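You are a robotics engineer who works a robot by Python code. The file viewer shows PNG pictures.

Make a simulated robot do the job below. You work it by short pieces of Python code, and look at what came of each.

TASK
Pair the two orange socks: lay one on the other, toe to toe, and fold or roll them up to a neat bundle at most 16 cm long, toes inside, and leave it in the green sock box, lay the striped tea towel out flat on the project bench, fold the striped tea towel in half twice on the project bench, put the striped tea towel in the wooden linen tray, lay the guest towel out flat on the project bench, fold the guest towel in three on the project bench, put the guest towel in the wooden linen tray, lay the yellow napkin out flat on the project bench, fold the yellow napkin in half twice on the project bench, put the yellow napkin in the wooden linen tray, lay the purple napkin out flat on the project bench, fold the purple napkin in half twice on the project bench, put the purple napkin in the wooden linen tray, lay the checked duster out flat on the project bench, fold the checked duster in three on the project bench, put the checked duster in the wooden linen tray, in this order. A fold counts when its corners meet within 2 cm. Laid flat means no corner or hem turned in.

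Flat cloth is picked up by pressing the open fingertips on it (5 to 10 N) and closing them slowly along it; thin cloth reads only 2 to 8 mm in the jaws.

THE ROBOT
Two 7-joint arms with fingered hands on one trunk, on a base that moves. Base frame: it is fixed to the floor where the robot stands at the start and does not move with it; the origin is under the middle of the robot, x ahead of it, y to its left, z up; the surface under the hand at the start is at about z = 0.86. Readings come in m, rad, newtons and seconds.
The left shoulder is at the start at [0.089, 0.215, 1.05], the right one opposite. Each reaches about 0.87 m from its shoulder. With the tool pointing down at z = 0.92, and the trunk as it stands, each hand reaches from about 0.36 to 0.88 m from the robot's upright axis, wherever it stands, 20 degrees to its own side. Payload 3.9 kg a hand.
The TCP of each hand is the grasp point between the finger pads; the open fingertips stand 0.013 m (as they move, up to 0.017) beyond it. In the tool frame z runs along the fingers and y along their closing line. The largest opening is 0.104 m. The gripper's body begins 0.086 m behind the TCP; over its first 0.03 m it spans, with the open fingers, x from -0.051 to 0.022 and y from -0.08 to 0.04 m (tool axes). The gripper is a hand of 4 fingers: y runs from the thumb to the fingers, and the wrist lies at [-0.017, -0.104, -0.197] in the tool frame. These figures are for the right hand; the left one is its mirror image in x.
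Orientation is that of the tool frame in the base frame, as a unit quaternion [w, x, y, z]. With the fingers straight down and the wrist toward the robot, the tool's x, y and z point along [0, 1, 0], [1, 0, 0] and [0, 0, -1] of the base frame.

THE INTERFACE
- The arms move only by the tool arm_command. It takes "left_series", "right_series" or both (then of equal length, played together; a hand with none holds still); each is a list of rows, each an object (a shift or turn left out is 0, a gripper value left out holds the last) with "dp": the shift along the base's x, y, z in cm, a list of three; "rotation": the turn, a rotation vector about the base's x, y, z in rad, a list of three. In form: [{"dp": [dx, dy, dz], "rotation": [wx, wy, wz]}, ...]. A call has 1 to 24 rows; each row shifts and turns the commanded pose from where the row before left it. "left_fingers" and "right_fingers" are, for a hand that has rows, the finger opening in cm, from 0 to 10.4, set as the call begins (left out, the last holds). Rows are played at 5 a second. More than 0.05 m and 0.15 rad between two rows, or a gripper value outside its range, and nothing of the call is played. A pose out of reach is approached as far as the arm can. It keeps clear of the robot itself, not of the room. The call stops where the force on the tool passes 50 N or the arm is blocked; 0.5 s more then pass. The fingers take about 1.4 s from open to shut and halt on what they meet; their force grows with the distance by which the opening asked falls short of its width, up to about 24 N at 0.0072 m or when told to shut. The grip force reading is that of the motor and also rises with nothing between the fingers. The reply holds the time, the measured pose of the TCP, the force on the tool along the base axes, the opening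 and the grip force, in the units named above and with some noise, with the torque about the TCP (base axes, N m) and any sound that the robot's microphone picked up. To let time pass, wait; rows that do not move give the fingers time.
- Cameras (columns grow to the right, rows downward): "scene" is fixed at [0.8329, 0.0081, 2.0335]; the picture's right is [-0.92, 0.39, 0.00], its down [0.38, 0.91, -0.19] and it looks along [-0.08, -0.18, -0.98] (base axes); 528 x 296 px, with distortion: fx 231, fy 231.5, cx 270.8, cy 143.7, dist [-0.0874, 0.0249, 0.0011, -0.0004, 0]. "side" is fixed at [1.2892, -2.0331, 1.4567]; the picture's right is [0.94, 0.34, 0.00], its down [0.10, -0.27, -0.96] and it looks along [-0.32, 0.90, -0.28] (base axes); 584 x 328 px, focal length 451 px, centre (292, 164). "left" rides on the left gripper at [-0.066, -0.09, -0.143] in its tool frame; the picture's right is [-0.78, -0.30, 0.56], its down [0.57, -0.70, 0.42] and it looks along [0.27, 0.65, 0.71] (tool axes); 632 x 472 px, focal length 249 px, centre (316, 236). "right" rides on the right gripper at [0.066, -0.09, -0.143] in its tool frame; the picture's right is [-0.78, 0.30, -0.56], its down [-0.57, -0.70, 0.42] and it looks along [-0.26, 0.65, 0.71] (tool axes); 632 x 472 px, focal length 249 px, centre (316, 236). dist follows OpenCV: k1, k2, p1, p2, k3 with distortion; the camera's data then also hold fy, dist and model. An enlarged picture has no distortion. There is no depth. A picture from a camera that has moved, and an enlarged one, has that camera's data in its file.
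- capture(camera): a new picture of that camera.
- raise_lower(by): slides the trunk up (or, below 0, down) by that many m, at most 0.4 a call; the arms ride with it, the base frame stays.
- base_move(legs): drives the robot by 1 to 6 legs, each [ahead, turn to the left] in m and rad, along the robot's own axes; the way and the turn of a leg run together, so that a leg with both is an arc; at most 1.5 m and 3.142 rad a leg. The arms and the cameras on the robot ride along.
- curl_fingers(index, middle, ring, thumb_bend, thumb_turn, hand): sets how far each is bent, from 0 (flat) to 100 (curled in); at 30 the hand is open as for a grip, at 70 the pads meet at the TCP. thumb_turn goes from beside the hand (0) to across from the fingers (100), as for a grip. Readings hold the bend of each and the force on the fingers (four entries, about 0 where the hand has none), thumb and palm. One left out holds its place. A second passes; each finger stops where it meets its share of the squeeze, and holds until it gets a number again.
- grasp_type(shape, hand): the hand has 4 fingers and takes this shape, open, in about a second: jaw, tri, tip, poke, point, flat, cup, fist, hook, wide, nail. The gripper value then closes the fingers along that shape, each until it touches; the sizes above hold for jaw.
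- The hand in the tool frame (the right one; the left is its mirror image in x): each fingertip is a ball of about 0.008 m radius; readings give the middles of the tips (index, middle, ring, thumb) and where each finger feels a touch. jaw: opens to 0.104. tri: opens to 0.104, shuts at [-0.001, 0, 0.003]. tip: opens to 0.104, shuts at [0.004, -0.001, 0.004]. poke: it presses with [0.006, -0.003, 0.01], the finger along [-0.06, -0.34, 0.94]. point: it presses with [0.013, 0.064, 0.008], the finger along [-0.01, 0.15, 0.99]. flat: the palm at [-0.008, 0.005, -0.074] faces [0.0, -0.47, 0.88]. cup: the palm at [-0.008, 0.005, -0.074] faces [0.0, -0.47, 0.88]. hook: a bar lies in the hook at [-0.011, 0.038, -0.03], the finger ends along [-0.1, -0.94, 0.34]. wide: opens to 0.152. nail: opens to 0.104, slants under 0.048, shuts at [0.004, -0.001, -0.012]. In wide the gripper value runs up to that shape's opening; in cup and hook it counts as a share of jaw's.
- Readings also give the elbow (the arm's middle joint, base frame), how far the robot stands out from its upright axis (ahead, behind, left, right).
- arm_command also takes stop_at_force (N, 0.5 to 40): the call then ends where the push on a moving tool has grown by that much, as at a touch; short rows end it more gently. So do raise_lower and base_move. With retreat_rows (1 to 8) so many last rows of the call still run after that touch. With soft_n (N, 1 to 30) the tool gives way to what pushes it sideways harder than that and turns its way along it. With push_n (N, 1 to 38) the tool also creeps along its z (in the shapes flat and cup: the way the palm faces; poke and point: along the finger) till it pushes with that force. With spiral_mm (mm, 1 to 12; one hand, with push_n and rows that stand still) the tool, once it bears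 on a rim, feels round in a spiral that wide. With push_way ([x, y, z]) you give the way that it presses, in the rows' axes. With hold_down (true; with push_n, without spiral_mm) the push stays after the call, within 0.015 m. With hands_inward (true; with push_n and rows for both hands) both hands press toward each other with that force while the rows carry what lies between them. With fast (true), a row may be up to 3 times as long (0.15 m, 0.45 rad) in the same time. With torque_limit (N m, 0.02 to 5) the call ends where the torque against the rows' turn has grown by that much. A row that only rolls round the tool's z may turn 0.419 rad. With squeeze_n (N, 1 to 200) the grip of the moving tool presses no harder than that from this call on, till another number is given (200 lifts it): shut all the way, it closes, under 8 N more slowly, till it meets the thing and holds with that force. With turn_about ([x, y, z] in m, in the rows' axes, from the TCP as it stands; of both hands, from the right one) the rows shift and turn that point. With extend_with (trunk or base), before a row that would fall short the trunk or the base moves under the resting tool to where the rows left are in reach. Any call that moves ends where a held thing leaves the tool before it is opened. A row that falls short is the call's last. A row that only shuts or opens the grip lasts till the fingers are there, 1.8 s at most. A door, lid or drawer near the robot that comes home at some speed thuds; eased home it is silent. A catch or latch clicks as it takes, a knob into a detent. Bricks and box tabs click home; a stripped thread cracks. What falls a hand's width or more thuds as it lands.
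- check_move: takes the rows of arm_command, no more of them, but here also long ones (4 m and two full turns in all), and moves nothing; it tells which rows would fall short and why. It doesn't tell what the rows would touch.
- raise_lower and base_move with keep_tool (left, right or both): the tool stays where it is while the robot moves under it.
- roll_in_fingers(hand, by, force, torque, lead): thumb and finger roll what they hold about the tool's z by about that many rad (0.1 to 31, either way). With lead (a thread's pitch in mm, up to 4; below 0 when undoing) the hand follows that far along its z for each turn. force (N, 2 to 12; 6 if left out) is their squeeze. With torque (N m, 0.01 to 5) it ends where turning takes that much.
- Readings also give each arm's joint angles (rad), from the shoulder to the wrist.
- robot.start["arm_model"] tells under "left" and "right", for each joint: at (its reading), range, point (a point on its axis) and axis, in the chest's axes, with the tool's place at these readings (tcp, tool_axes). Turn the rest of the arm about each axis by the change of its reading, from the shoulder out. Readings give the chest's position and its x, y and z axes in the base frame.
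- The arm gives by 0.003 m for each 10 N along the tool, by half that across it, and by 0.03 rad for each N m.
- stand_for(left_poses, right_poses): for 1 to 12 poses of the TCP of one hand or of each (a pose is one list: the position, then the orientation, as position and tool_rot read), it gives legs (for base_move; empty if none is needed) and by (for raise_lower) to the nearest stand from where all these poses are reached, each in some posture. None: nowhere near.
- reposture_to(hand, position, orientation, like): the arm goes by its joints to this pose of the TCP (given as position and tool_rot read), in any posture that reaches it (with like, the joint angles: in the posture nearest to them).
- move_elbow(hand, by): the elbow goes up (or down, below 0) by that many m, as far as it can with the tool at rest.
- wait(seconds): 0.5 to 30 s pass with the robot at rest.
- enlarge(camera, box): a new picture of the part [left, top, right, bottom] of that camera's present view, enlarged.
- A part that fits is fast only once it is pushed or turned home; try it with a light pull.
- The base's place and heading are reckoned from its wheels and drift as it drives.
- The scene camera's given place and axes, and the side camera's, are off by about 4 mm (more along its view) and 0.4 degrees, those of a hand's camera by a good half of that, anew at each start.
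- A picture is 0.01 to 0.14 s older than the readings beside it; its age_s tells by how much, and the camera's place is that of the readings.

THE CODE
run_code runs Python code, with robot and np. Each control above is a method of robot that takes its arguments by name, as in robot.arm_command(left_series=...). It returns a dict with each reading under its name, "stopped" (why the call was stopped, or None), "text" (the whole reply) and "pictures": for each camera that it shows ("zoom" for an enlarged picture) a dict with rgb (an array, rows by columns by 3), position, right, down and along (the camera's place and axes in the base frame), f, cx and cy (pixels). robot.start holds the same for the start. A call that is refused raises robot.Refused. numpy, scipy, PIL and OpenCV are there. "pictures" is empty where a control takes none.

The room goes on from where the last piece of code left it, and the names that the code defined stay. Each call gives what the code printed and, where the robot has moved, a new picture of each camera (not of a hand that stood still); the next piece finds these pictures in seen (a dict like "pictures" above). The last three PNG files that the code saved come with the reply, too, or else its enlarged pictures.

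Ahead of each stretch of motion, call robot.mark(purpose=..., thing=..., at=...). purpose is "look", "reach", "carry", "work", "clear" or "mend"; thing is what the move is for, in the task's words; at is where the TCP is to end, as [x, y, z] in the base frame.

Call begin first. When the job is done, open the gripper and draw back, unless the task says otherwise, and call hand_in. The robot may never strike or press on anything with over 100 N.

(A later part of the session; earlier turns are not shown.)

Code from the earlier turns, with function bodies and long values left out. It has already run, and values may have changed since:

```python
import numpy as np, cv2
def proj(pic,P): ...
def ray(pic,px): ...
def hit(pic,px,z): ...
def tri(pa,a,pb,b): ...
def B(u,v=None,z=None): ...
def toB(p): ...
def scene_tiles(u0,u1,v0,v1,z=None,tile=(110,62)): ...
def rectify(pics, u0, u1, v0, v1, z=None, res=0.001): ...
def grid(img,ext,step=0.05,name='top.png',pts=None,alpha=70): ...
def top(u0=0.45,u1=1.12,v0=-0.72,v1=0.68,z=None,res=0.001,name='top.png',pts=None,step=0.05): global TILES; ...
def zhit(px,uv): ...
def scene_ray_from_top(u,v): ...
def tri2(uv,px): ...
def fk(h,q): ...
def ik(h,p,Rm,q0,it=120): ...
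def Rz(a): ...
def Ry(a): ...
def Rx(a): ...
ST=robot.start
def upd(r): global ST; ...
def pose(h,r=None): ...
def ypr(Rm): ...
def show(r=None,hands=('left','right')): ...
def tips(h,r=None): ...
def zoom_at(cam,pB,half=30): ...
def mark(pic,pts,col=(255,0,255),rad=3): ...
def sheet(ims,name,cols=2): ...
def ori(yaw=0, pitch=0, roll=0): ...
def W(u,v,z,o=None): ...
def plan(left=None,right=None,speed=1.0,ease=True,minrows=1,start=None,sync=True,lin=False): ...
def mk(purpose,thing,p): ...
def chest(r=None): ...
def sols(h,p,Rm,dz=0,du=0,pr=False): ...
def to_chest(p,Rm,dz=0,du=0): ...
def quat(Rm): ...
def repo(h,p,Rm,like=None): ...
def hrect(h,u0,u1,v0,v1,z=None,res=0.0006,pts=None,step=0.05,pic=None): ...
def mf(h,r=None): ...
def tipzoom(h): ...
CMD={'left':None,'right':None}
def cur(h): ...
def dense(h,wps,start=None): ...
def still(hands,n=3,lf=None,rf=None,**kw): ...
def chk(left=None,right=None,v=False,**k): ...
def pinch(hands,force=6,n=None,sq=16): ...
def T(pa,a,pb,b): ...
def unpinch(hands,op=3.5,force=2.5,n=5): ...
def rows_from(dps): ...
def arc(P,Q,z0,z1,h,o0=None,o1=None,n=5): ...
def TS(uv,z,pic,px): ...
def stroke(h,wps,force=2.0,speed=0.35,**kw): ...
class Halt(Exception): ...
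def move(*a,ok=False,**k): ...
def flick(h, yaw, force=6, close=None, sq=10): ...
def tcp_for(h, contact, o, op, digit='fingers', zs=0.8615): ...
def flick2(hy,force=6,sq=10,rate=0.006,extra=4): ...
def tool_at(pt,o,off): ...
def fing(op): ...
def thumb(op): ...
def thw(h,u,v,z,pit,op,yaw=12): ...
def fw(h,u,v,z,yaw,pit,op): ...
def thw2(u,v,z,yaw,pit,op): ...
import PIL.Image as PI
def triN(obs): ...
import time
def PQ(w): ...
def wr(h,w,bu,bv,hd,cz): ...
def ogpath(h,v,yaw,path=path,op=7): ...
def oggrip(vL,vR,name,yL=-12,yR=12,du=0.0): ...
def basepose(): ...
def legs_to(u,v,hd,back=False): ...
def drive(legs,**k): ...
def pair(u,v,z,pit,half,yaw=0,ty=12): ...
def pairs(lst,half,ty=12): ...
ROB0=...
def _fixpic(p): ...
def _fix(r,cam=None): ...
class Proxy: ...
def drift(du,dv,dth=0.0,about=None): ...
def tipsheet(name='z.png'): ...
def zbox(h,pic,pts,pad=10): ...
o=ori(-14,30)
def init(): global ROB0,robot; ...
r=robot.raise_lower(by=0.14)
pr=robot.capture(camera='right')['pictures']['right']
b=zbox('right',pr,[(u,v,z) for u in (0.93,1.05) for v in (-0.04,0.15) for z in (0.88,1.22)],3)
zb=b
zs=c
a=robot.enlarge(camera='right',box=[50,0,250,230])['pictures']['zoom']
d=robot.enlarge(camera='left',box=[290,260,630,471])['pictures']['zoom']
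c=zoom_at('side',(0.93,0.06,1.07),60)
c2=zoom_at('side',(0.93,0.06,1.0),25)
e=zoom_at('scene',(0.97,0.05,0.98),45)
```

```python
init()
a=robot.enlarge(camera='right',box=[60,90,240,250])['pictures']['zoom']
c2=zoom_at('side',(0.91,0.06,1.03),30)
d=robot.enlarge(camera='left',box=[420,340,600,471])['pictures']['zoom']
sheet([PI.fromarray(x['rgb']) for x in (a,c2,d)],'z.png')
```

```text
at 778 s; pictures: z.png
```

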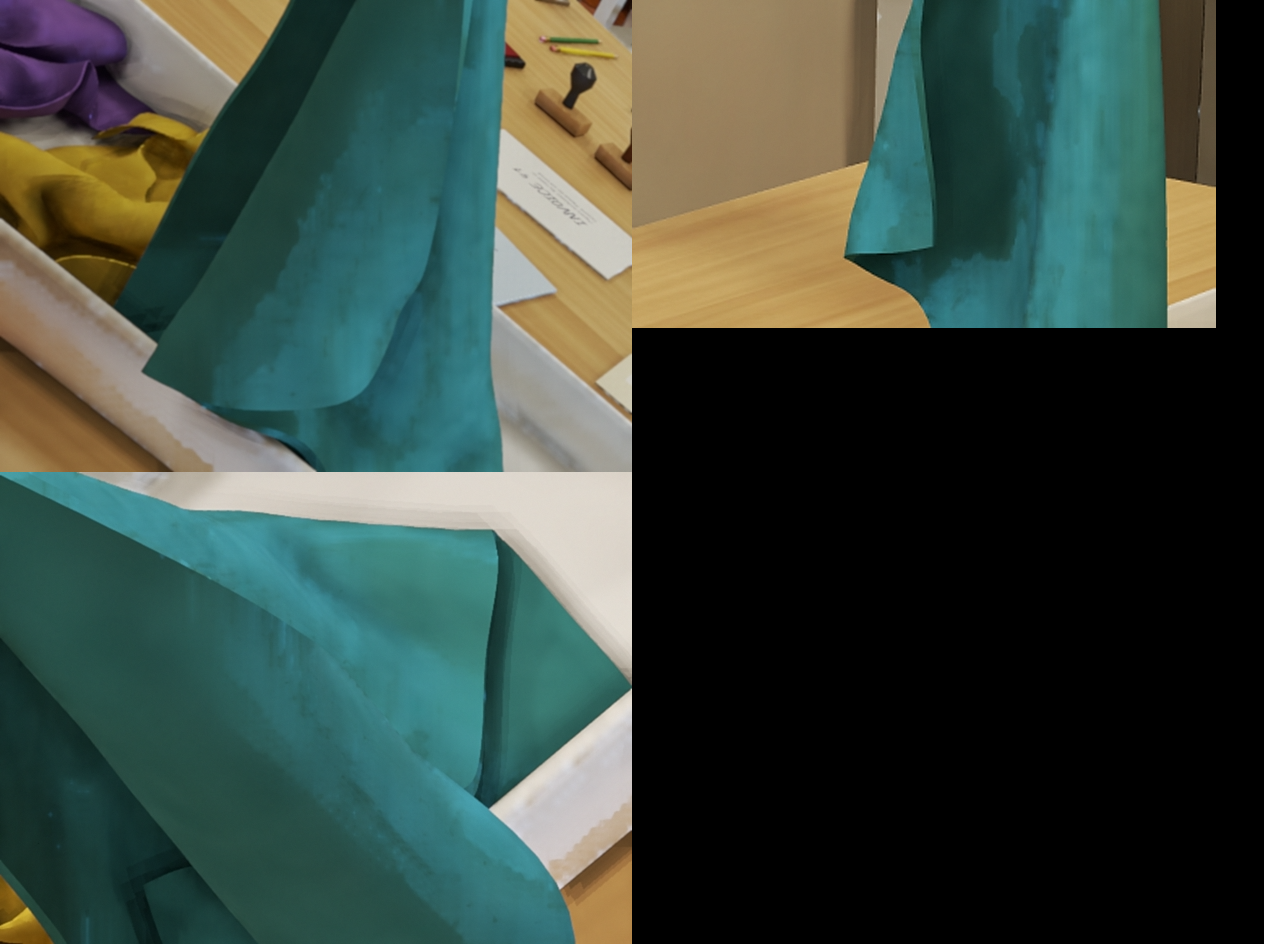

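```python
init()
Lw=[W(0.93,0.09,1.32,ori(-20,32)),W(0.86,0.10,1.385,ori(-32,38)),W(0.74,0.11,1.37,ori(-50,40)),W(0.70,0.11,1.33,ori(-55,40))]
Rw=[W(0.80,-0.14,1.12,ori(12,20)),W(0.75,-0.14,1.12,ori(12,22)),W(0.69,-0.13,1.12,ori(12,24)),W(0.66,-0.12,1.12,ori(12,25))]
chk(Lw,Rw)
print(ori(0,0,45),ori(0,30,60))
```

```text
10 rows: right hand would fall short: row 9, 10 (row 9: the arm would meet the robot's body; short by 0.007 m and 0.0 rad; another posture of the arm reaches the last pose; with extend_with the robot looks for a place from which the rows are in reach)
[[ 0.          1.          0.        ]
 [ 0.70710678  0.          0.70710678]
 [ 0.70710678  0.         -0.70710678]] [[-0.4330127  0.8660254  0.25     ]
 [ 0.5        0.         0.8660254]
 [ 0.75       0.5       -0.4330127]]
at 779 s; pictures: scene, side
```

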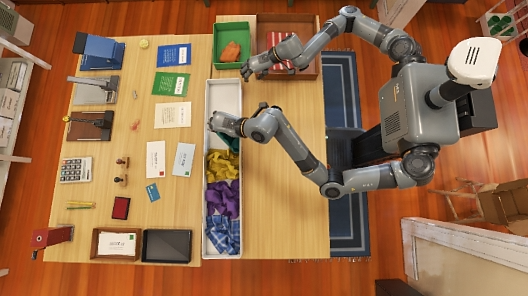

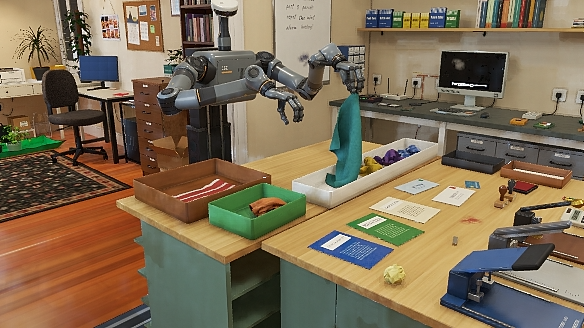

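```python
init()
Lw=[W(0.93,0.09,1.32,ori(-20,32)),W(0.87,0.10,1.385,ori(-32,38)),W(0.78,0.11,1.375,ori(-50,40)),W(0.75,0.11,1.33,ori(-55,40))]
Rw=[W(0.81,-0.135,1.12,ori(12,16,12)),W(0.78,-0.125,1.115,ori(13,14,26)),W(0.75,-0.11,1.11,ori(14,12,42)),W(0.74,-0.10,1.11,ori(15,10,50))]
chk(Lw,Rw)
mk('carry','guest towel',(0.75,0.11,1.33))
move(Lw[:1],Rw[:1],speed=0.5)
print(mf('left'))
if np.linalg.norm(mf('left'))<2.0:
    move(Lw[1:],Rw[1:],speed=0.5)
show()
time.sleep(2.5)
a=robot.capture(camera='right')['pictures']['right']
c2=zoom_at('side',(0.75,0.09,1.10),100)
sheet([PI.fromarray(x['rgb']) for x in (a,c2)],'z.png')
```

```text
[-0.6 -0.5 -1.1]
t 783.5 stopped None
 left  p [0.752  0.1118 1.3313] ypr [-55.4 -40.6   0. ] F [ 0.2 -0.5 -1.3] open 0.0 gf 17.9 ff [0.0, 0.0, 0.0, 0.0, 0.0, 0.0] elb [0.48 0.39 1.12]
 right p [ 0.7409 -0.0996  1.1091] ypr [ 14.8 -10.2  50.4] F [-0.5  0.6  0. ] open 0.0395 gf 0.2 ff [0.0, 0.1, 0.0, 0.0, 0.1, 0.0] elb [ 0.34 -0.42  1.14]
at 786 s; pictures: scene, right, left, side, z.png
```

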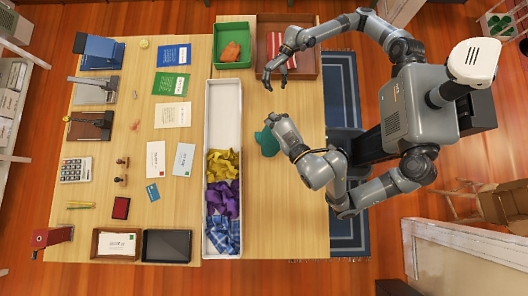

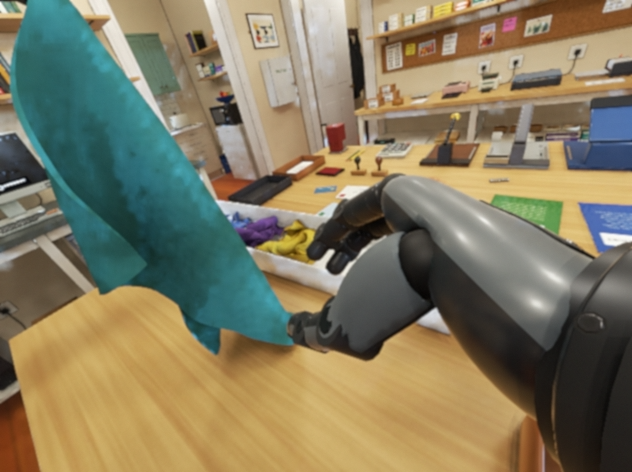

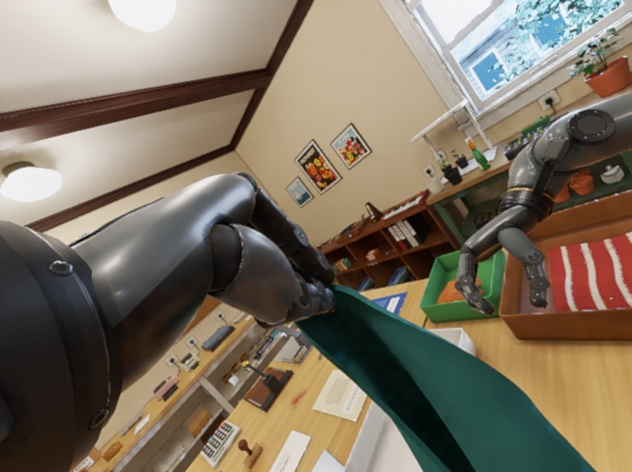

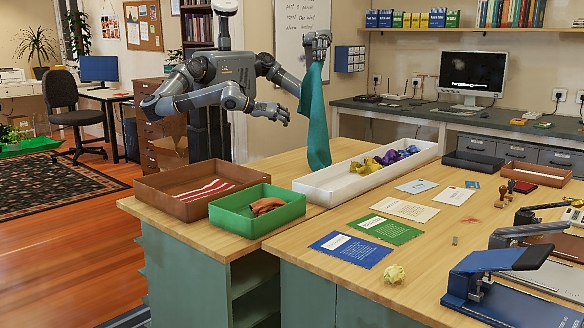

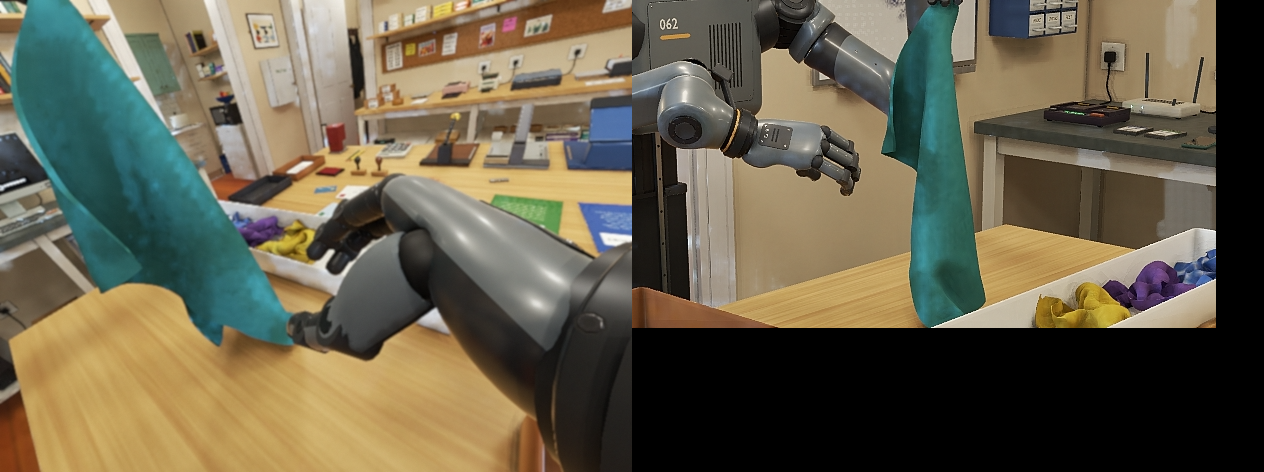

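```python
init()
a=robot.enlarge(camera='right',box=[20,150,220,310])['pictures']['zoom']
c2=zoom_at('side',(0.68,0.10,1.13),28)
sheet([PI.fromarray(x['rgb']) for x in (a,c2)],'z.png')
```

```text
at 789 s; pictures: z.png
```

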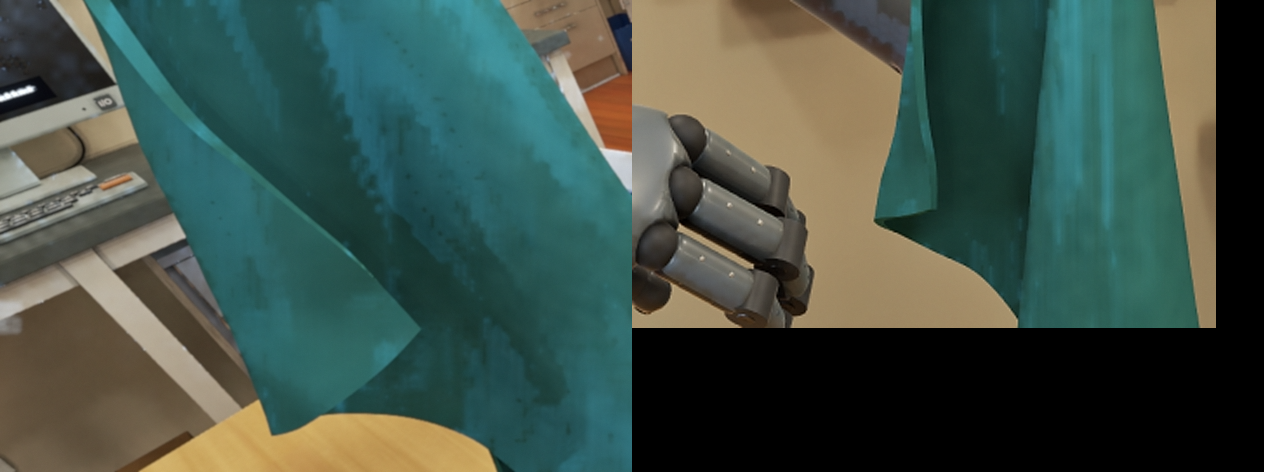

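```python
init()
print(T(a,(421,330),c2,(936-632,208)), T(a,(272,435),c2,(875-632,219)))
C=triN([(a,(421,330)),(c2,(936-632,208))]); Fo=triN([(a,(272,435)),(c2,(875-632,219))])
# hem points: match by closest rays
def edge_match(pa,pxs,pb,poly):
    out=[]
    poly=np.array(poly,float); s=np.linspace(0,len(poly)-1,200); P=np.stack([np.interp(s,range(len(poly)),poly[:,i]) for i in (0,1)],1)
    for px in pxs:
        best=min((T(pa,px,pb,q) for q in P),key=lambda t:t[1]); out.append(best[0])
    return np.array(out)
print(edge_match(a,[(360,262),(280,197),(200,130),(130,45)],c2,[(304,208),(305,170),(297,130),(293,90),(290,0)]))
e=zoom_at('scene',(0.70,0.09,1.12),30)
im=mark(e,[C,Fo])
pl=robot.capture(camera='left')['pictures']['left']; print(proj(pl,B(*C)))
sheet([im if not isinstance(im,dict) else PI.fromarray(im['rgb'])],'z.png')
```

```text
(array([0.703, 0.075, 1.114]), np.float64(0.011)) (array([0.655, 0.091, 1.102]), np.float64(0.0097))
[[0.701 0.081 1.137]
 [0.694 0.083 1.165]
 [0.688 0.087 1.19 ]
 [0.688 0.087 1.209]]
(array([549.61515253, 453.92931878]), array(0.19317676))
at 789 s; pictures: z.png
```

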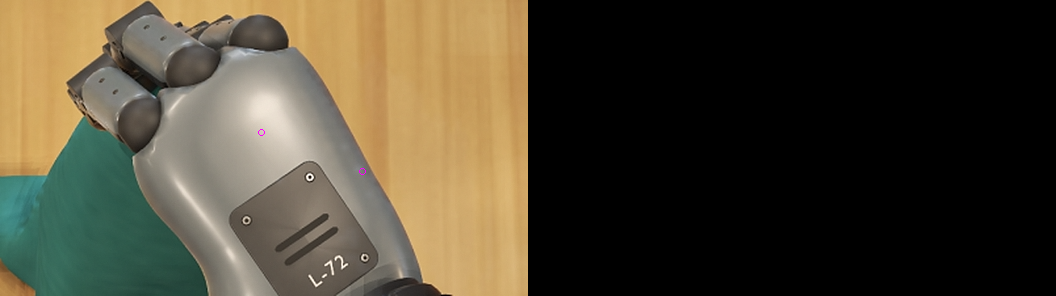

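```python
init()
SIDEOFF=[0.005/2.1,-0.0095/2.1]
_fix0=_fix if '_fix0' not in globals() else _fix0
def _fs(p):
    p=dict(p); p['cx']=p['cx']+SIDEOFF[0]*p['f']; p['cy']=p['cy']+SIDEOFF[1]*p['f']; return p
def _fix(r,cam=None):
    r=_fix0(r,cam)
    if isinstance(r,dict) and r.get('pictures'):
        r['pictures']={n:(_fs(p) if (n=='side' or (n=='zoom' and cam=='side')) else p) for n,p in r['pictures'].items()}
    return r
c2=_fs(c2)
print(T(a,(421,330),c2,(936-632,208)), T(a,(272,435),c2,(875-632,219)))
C=triN([(a,(421,330)),(c2,(936-632,208))])
H=edge_match(a,[(360,262),(280,197),(200,130)],c2,[(304,208),(305,170),(297,130),(293,90),(290,0)]); print(C,H)
P=H[0]+0.018*np.array([-0.95,0.32,0]); o=ori(62,0,35)
pre=P+np.array([0.05,-0.02,0.012])
Rw=[W(0.765,-0.02,1.14,ori(42,4,42)),W(*pre,o)]
chk(None,Rw+[W(*P,o)])
print(P,pre)
```

```text
(array([0.702, 0.073, 1.11 ]), np.float64(0.0012)) (array([0.654, 0.089, 1.098]), np.float64(0.0004))
[0.70235967 0.07268884 1.11016452] [[0.699 0.073 1.14 ]
 [0.693 0.076 1.167]
 [0.687 0.081 1.191]]
[0.6819  0.07876 1.14   ] [0.7319  0.05876 1.152  ]
at 789 s; pictures: scene, side
```

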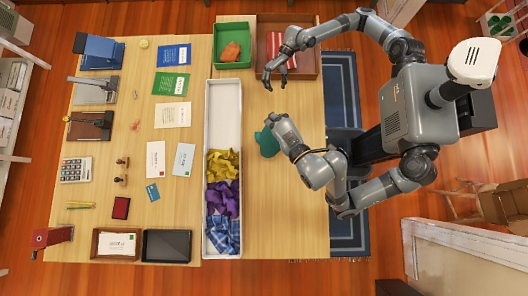

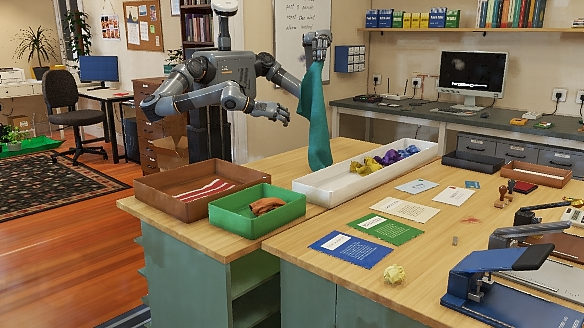

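```python
init()
P=np.array([0.682,0.077,1.134]); pre=P+np.array([0.05,-0.016,0.012])
Rw=[W(0.765,-0.02,1.14,ori(42,4,42)),W(*pre,o)]
mk('reach','guest towel',P)
move(None,Rw,speed=0.7,rf=3.6)
show(hands=['right'])
pr=robot.capture(camera='right')['pictures']['right']
a=zbox('right',pr,[P+np.array(d) for d in ((0.07,0,0.05),(-0.04,0,-0.04),(0.07,0.03,-0.03),(-0.04,0,0.05))],10)
c2=zoom_at('side',P+np.array([0.02,0,0]),26)
sheet([PI.fromarray(x['rgb']) for x in (a,c2)],'z.png')
```

```text
t 791.2 stopped None
 right p [0.732  0.0605 1.1453] ypr [62.  -0.2 35.3] F [-0.9 -0.9 -0.1] open 0.0365 gf 0.1 ff [0.0, 0.0, 0.0, 0.1, 0.1, 0.0] elb [ 0.52 -0.29  1.19]
at 792 s; pictures: scene, right, side, z.png
```

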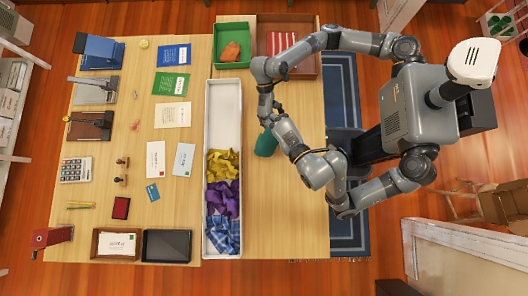

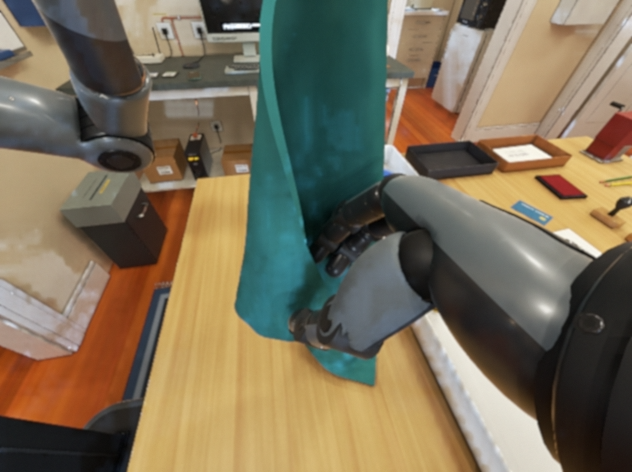

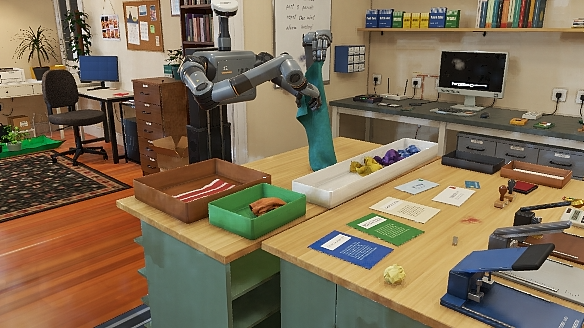

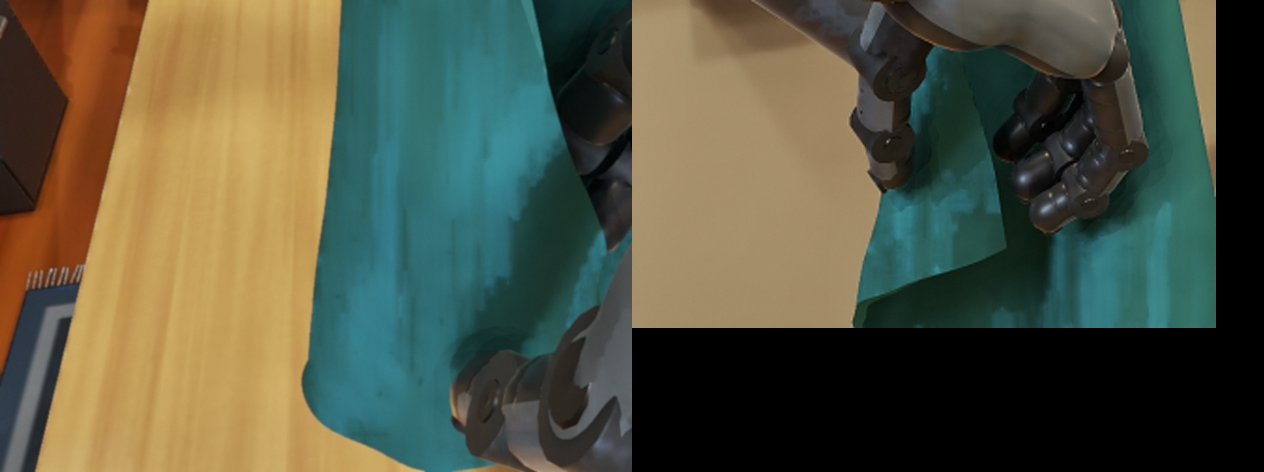

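```python
init()
time.sleep(2)
a=robot.enlarge(camera='right',box=[220,170,420,360])['pictures']['zoom']
c2=zoom_at('side',P+np.array([0.02,0,0]),26)
sheet([PI.fromarray(x['rgb']) for x in (a,c2)],'z.png'); print(tips('right'))
```

```text
[[0.73492247 0.08725158 1.147752  ]
 [0.74968015 0.08034445 1.13612649]
 [0.76736983 0.07085157 1.12658602]
 [0.71819091 0.03839984 1.14305599]]
at 796 s; pictures: z.png
```

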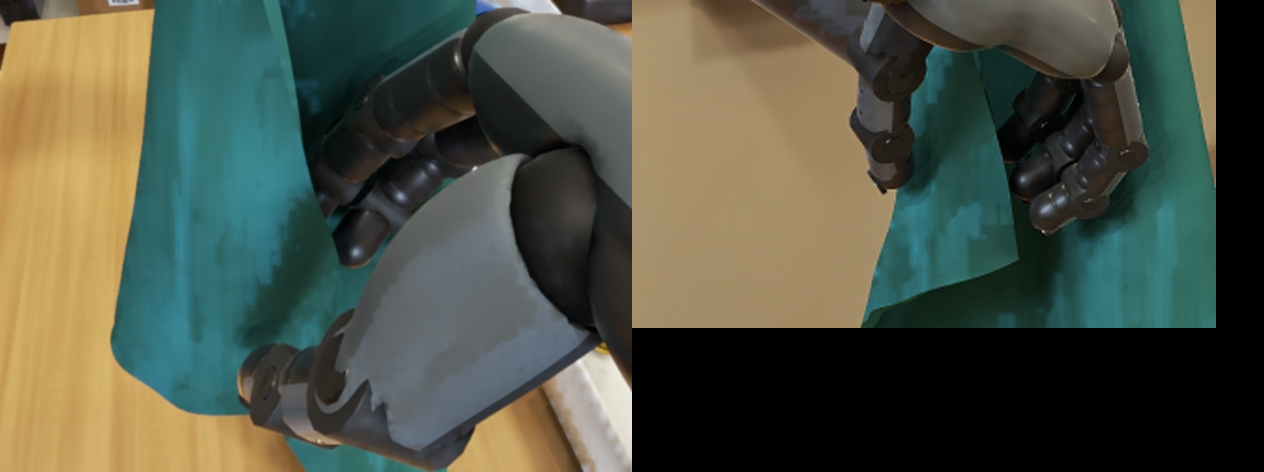

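```python
init()
H=edge_match(c2,[(1019-632,260),(1012-632,200),(1003-632,150),(985-632,85)],a,[(275,0),(290,70),(302,130),(314,190),(340,255),(360,310),(375,350)])
print(H)
p,R=pose('right'); print(np.round((H-p)@R,3))
```

```text
[[0.756 0.065 1.108]
 [0.751 0.067 1.13 ]
 [0.746 0.067 1.149]
 [0.74  0.063 1.173]]
[[-0.037  0.015  0.019]
 [-0.02   0.015  0.005]
 [-0.006  0.012 -0.008]
 [ 0.011  0.006 -0.026]]
at 796 s; pictures: none, as the robot has not moved
```

```python
init()
q=p+R@np.array([-0.002,0.002,0.015])
mk('reach','guest towel',q)
move(None,[W(*q,o)],speed=0.4)
still(['right'],4,rf=0,squeeze_n=18)
show()
a=robot.enlarge(camera='right',box=[220,170,420,360])['pictures']['zoom']
c2=zoom_at('side',q,26)
sheet([PI.fromarray(x['rgb']) for x in (a,c2)],'z.png'); print(np.linalg.norm(pose('left')[0]-pose('right')[0]))
```

```text
t 797.6 stopped None
 left  p [0.7522 0.1115 1.331 ] ypr [-55.4 -40.3  -0.1] F [-0.3 -0.8 -0.5] open 0.0 gf 17.6 ff [0.1, 0.0, 0.0, 0.1, 0.0, 0.1] elb [0.48 0.39 1.12]
 right p [0.7271 0.0646 1.1309] ypr [62.  -0.3 35.3] F [-0.5  0.7 -0.1] open 0.0069 gf 0.1 ff [0.1, 0.0, 0.0, 0.0, 0.0, 0.0] elb [ 0.51 -0.29  1.19]
0.20704576788719922
at 798 s; pictures: scene, right, side, z.png
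```

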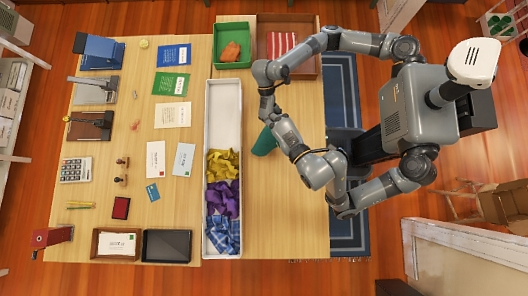

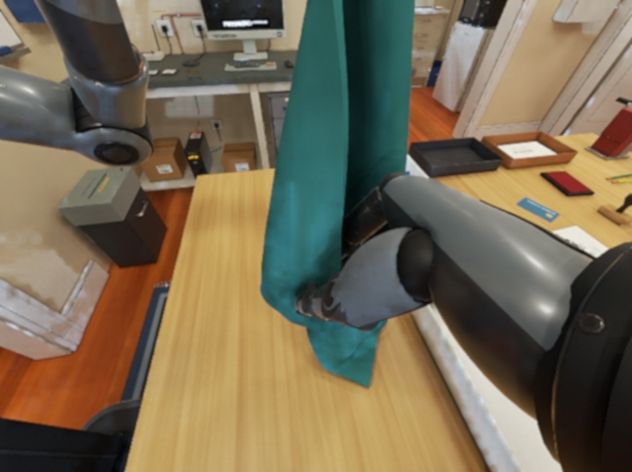

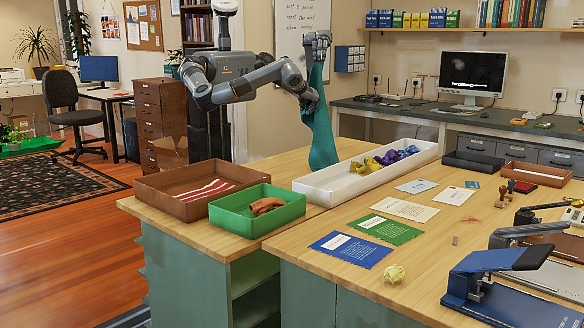

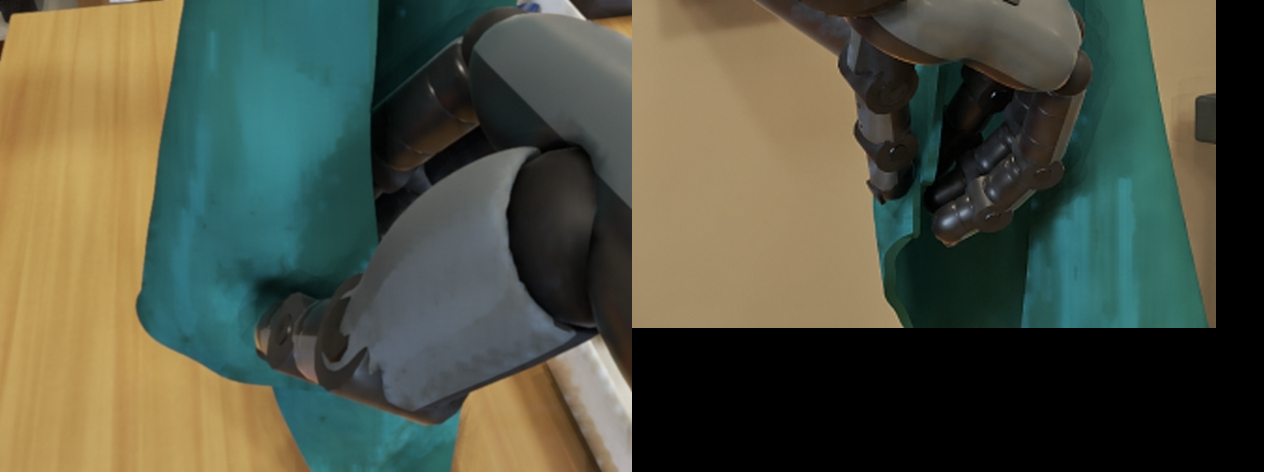

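```python
init()
still(['right'],2,rf=0,squeeze_n=18); show(hands=['right'])
Lw=[W(0.745,0.135,1.335,ori(-44,36)),W(0.735,0.160,1.335,ori(-28,30)),W(0.73,0.168,1.33,ori(-12,25))]
Rw=[W(0.73,0.015,1.17,ori(45,8,27)),W(0.73,-0.03,1.245,ori(28,17,14)),W(0.73,-0.046,1.33,ori(12,25,0))]
print([np.linalg.norm(a[0]-b[0]).round(3) for a,b in zip(Lw,Rw)])
chk(Lw,Rw)
mk('work','guest towel',(0.73,-0.046,1.33))
move(Lw,Rw,speed=0.5)
show()
time.sleep(2)
c2=zoom_at('side',(0.73,0.06,1.10),105)
sheet([PI.fromarray(c2['rgb']).resize((1168,656),PI.BICUBIC)],'z.png',cols=1)
```

```text
t 799.8 stopped None
 right p [0.7271 0.0648 1.1309] ypr [62.  -0.3 35.3] F [0.8 0.6 0.5] open 0.0001 gf 18.1 ff [0.0, 0.0, 0.0, 0.0, 0.1, 0.0] elb [ 0.51 -0.29  1.19]
[np.float64(0.205), np.float64(0.21), np.float64(0.214)]
OFF left [-0.0027 -0.0053  0.0017] loaded
t 804.0 stopped None
 left  p [0.7273 0.1627 1.3317] ypr [-11.7 -25.    0. ] F [ 0.  -9.3  0.9] open 0.0 gf 17.8 ff [0.0, 0.0, 0.1, 0.0, 0.0, 0.1] elb [0.5  0.42 1.18]
 right p [ 0.731  -0.0441  1.3279] ypr [ 12.5 -25.1  -0.1] F [-0.1  9.3 -2.7] open 0.0001 gf 18.3 ff [0.0, 0.0, 0.0, 0.0, 0.0, 0.0] elb [ 0.46 -0.38  1.28]
at 806 s; pictures: scene, right, left, side, z.png
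```

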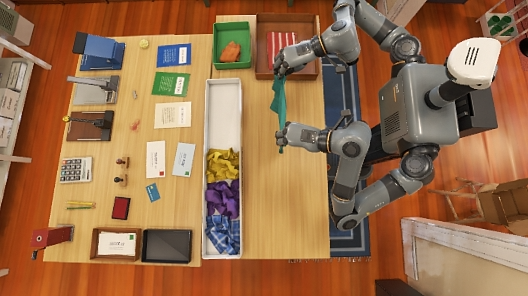

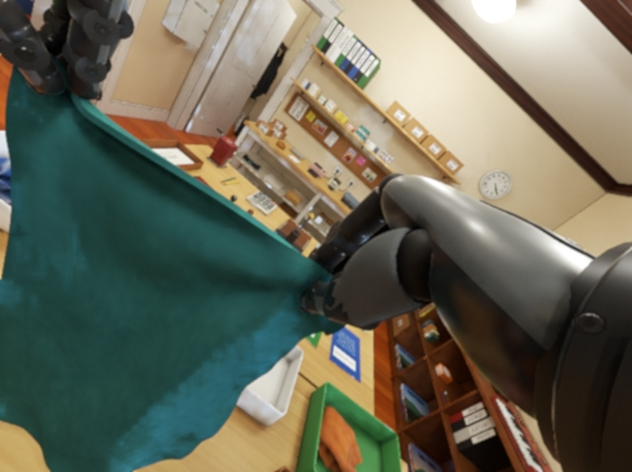

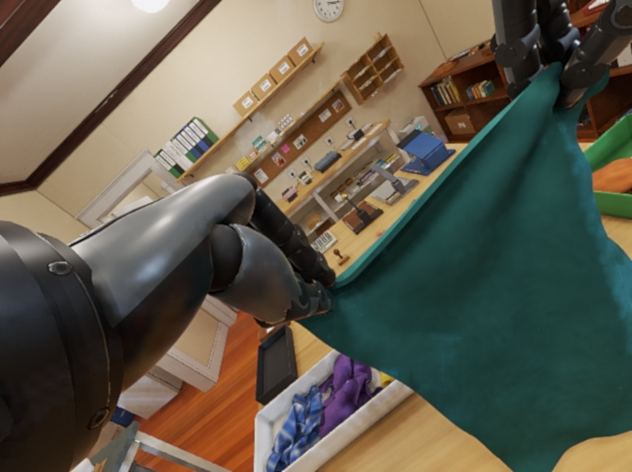

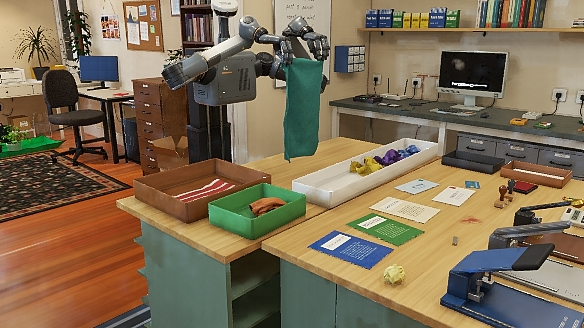

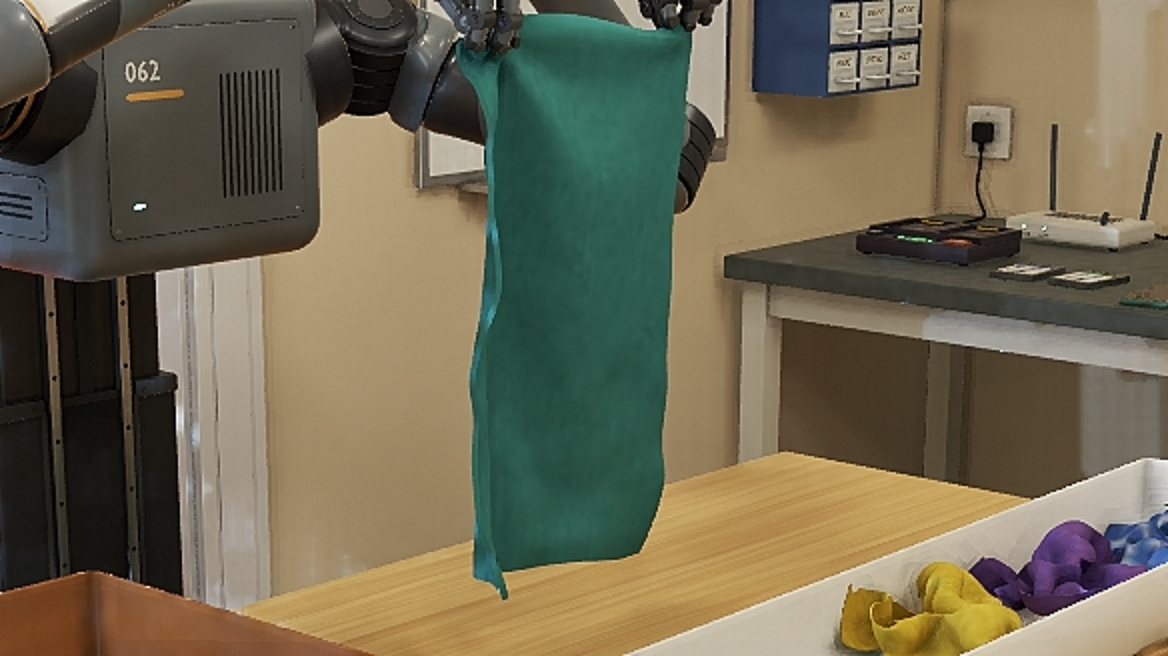

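```python
init()
CMD['left']=CMD['right']=None
Lw,Rw=pairs([(0.73,0.06,1.33,25)],0.098)
move(Lw,Rw,speed=0.5); show()
time.sleep(2.5)
c2=zoom_at('side',(0.73,0.06,1.10),105)
e=zoom_at('scene',(0.73,0.06,1.05),60)
def onplane(pic,px,axis,val):
    o=toB(np.array(pic['position'])); d=np.array(pic['along'])+np.array(pic['right'])*(px[0]-pic['cx'])/pic['f']+np.array(pic['down'])*(px[1]-pic['cy'])/pic['f']
    d=toB(np.array(pic['position'])+d)-o; return np.round(o+d*(val-o[axis])/d[axis],3)
print([onplane(c2,q,0,0.735) for q in ((250,285),(320,276),(237,288),(253,299))])
sheet([PI.fromarray(c2['rgb']),PI.fromarray(e['rgb'])],'z.png')
```

```text
t 807.8 stopped None
 left  p [0.7306 0.1613 1.3293] ypr [-12.  -25.1  -0.5] F [ 1.2 -3.7  1.5] open 0.0 gf 18.1 ff [0.0, 0.0, 0.0, 0.0, 0.0, 0.0] elb [0.5  0.42 1.18]
 right p [ 0.7308 -0.0396  1.3295] ypr [ 11.6 -25.1   0.2] F [-1.4  4.5 -0.1] open 0.0001 gf 18.0 ff [0.0, 0.0, 0.1, 0.0, 0.1, 0.0] elb [ 0.46 -0.38  1.28]
[array([ 0.735, -0.047,  0.934]), array([0.735, 0.118, 0.914]), array([ 0.735, -0.075,  0.936]), array([ 0.735, -0.04 ,  0.911])]
at 809 s; pictures: scene, left, side, z.png
```

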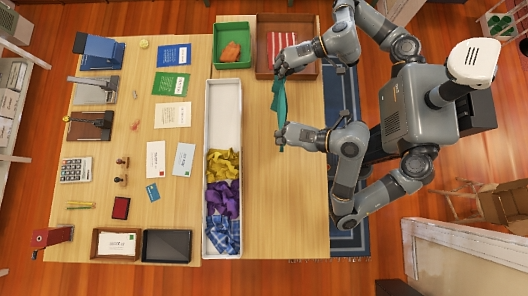

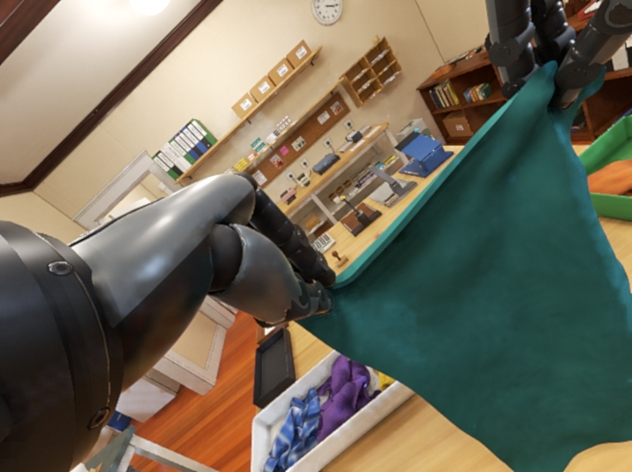

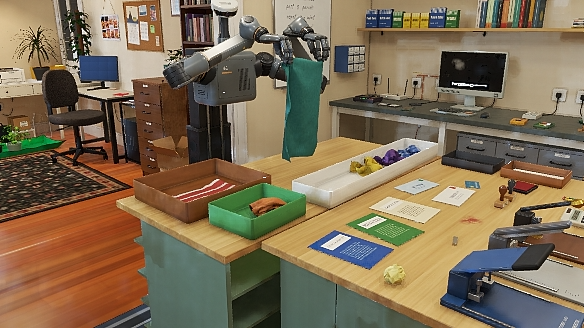

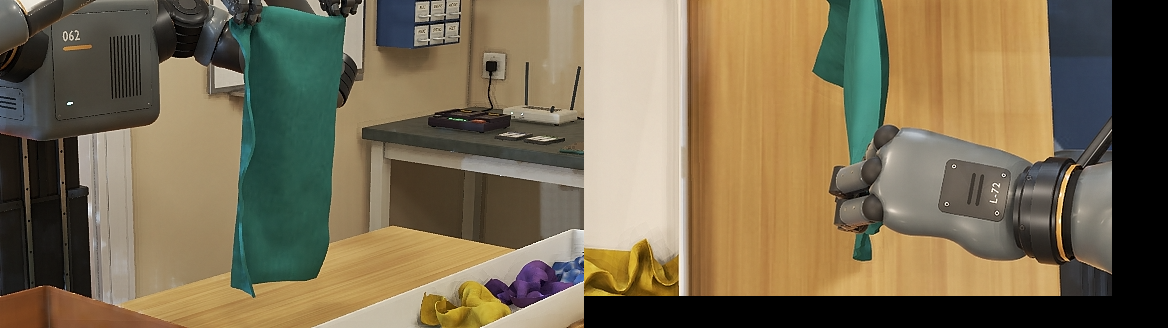

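```python
init()
mk('work','guest towel',(0.50,-0.036,0.886))
drive([[-0.085,0.0]])
pL,pR=pose('left')[0],pose('right')[0]; print(pL,pR)
H2=0.095
go=[(0.78,0.06,1.315,22),(0.872,0.06,1.29,18)]
lay=[(0.878,0.06,1.27,18),(0.86,0.06,1.24,18),(0.80,0.06,1.18,20),(0.72,0.06,1.10,22)]
end=[(0.64,0.06,1.02,25),(0.56,0.06,0.945,30),(0.50,0.06,0.888,38)]
Lw,Rw=pairs(go+lay+end,H2); chk(Lw,Rw)
Lw,Rw=pairs(go,H2); move(Lw,Rw,speed=0.45)
show()
time.sleep(1.5)
c2=zoom_at('side',(0.87,0.06,0.95),50)
e=zoom_at('scene',(0.87,0.06,0.9),45)
sheet([PI.fromarray(c2['rgb']),PI.fromarray(e['rgb'])],'z.png')
```

```text
base [ 0.098  0.056 -2.174] None
[0.64364318 0.16021249 1.3298    ] [ 0.64372901 -0.04014167  1.3285    ]
OFF left [0.001  0.0019 0.0048] 
OFF right [0.0025 0.0015 0.0045] 
t 814.2 stopped None
 left  p [0.873  0.1569 1.2948] ypr [-12.  -17.9  -0.1] F [ 1.1 -1.2 -0.5] open 0.0 gf 17.7 ff [0.0, 0.0, 0.1, 0.0, 0.1, 0.1] elb [0.47 0.35 1.24]
 right p [ 0.8745 -0.0335  1.2945] ypr [ 12.2 -18.   -0.3] F [-0.3  1.4 -0.8] open 0.0001 gf 18.2 ff [0.1, 0.1, 0.0, 0.1, 0.1, 0.0] elb [ 0.46 -0.26  1.3 ]
at 816 s; pictures: scene, right, left, side, z.png
```

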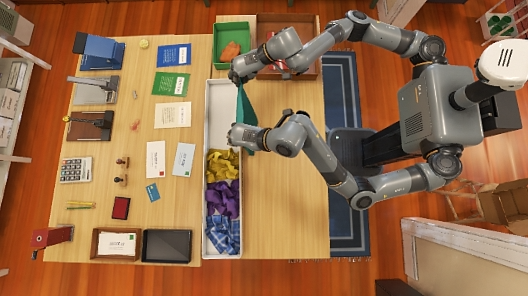

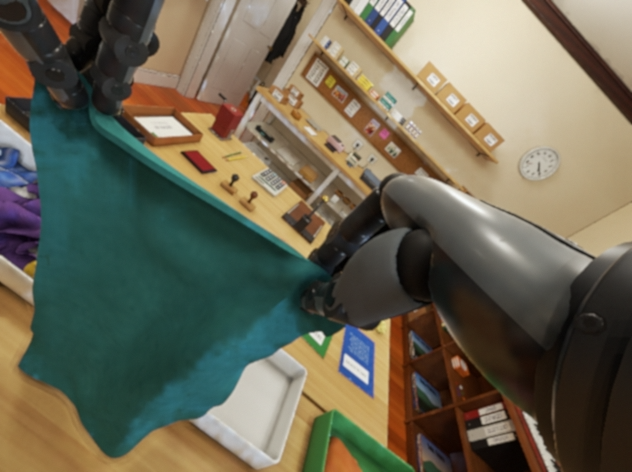

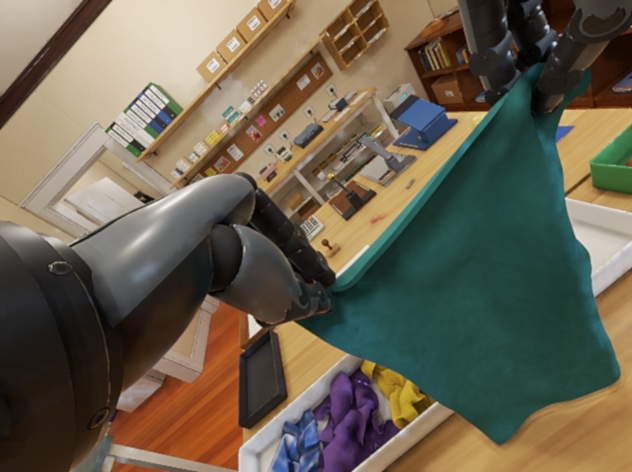

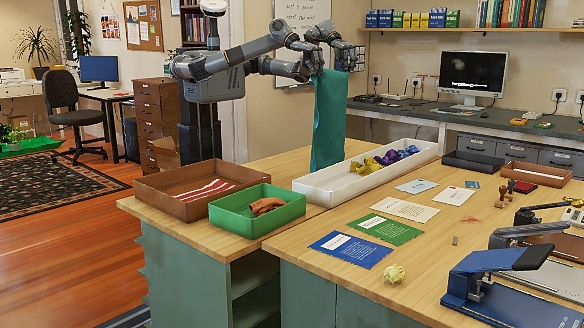

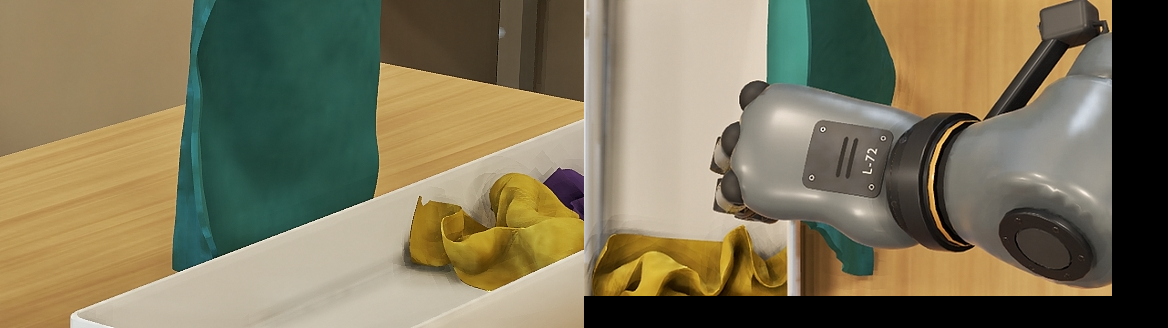

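```python
init()
pl=robot.capture(camera='left')['pictures']['left']; pr=robot.capture(camera='right')['pictures']['right']
a=robot.enlarge(camera='right',box=[0,320,200,470])['pictures']['zoom']; b=robot.enlarge(camera='left',box=[450,330,630,465])['pictures']['zoom']
print(T(pr,(20,366),pl,(500,445)),T(pr,(112,455),pl,(620,378)))
sheet([PI.fromarray(a['rgb']),PI.fromarray(b['rgb'])],'z.png')
```

```text
(array([0.855, 0.157, 0.862]), np.float64(0.0009)) (array([ 0.834, -0.021,  0.891]), np.float64(0.001))
at 816 s; pictures: z.png
```

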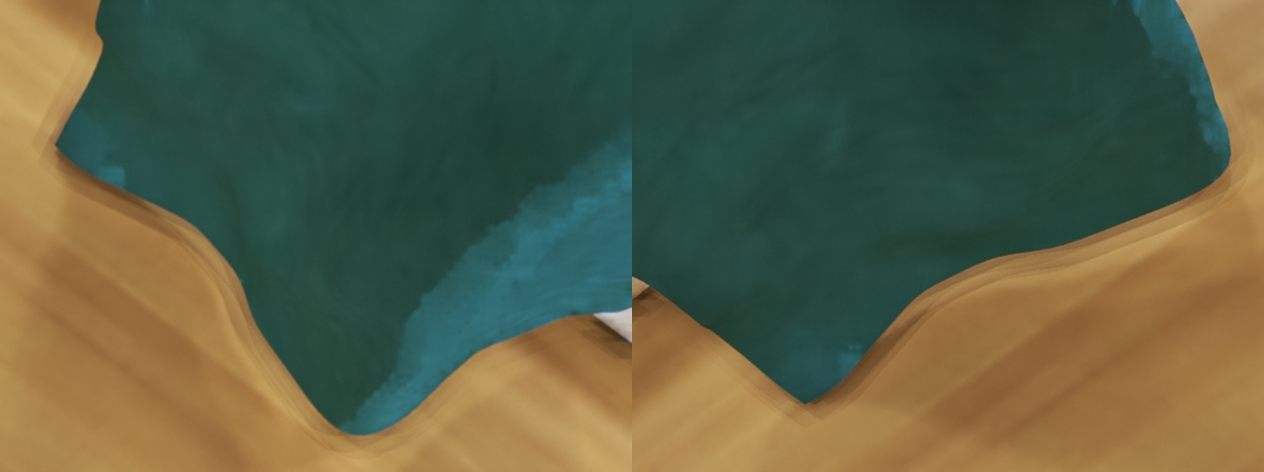

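```python
init()
def skew(Lw,Rw,ds):
    return [W(*(w[0]+np.array(d)),w[1]) for w,d in zip(Lw,ds)],[W(*(w[0]-np.array(d)),w[1]) for w,d in zip(Rw,ds)]
CMD['left']=CMD['right']=None
Vc=0.0
Lw,Rw=pairs([(0.885,0.04,1.31,22),(0.905,Vc,1.305,25)],H2); Lw,Rw=skew(Lw,Rw,[(0,0,0.007)]*2)
chk(Lw,Rw)
mk('work','guest towel',(0.50,Vc-H2,0.886))
move(Lw,Rw,speed=0.3,hold=2)
Lw,Rw=pairs([(0.895,Vc,1.285,25),(0.865,Vc,1.26,25),(0.82,Vc,1.215,25),(0.74,Vc,1.135,25)],H2); Lw,Rw=skew(Lw,Rw,[(0,0,0.007)]*4)
move(Lw,Rw,speed=0.3)
show()
c2=zoom_at('side',(0.80,Vc,0.95),60)
a=top(0.62,0.96,-0.2,0.2,z=0.865,res=0.0007,name='t.png')
sheet([PI.fromarray(c2['rgb']),PI.open('t.png')],'z.png')
```

```text
t 822.1 stopped None
 left  p [0.7412 0.0967 1.1419] ypr [-12.1 -25.2   0.1] F [ 0.9 -0.9  0.1] open 0.0 gf 18.2 ff [0.0, 0.0, 0.0, 0.1, 0.0, 0.0] elb [0.39 0.39 1.1 ]
 right p [ 0.7382 -0.093   1.1278] ypr [ 12.  -24.8   0.1] F [ 0.7  0.9 -0.5] open 0.0001 gf 18.4 ff [0.0, 0.1, 0.0, 0.0, 0.0, 0.0] elb [ 0.33 -0.4   1.18]
at 823 s; pictures: scene, right, left, side, t.png, z.png
```

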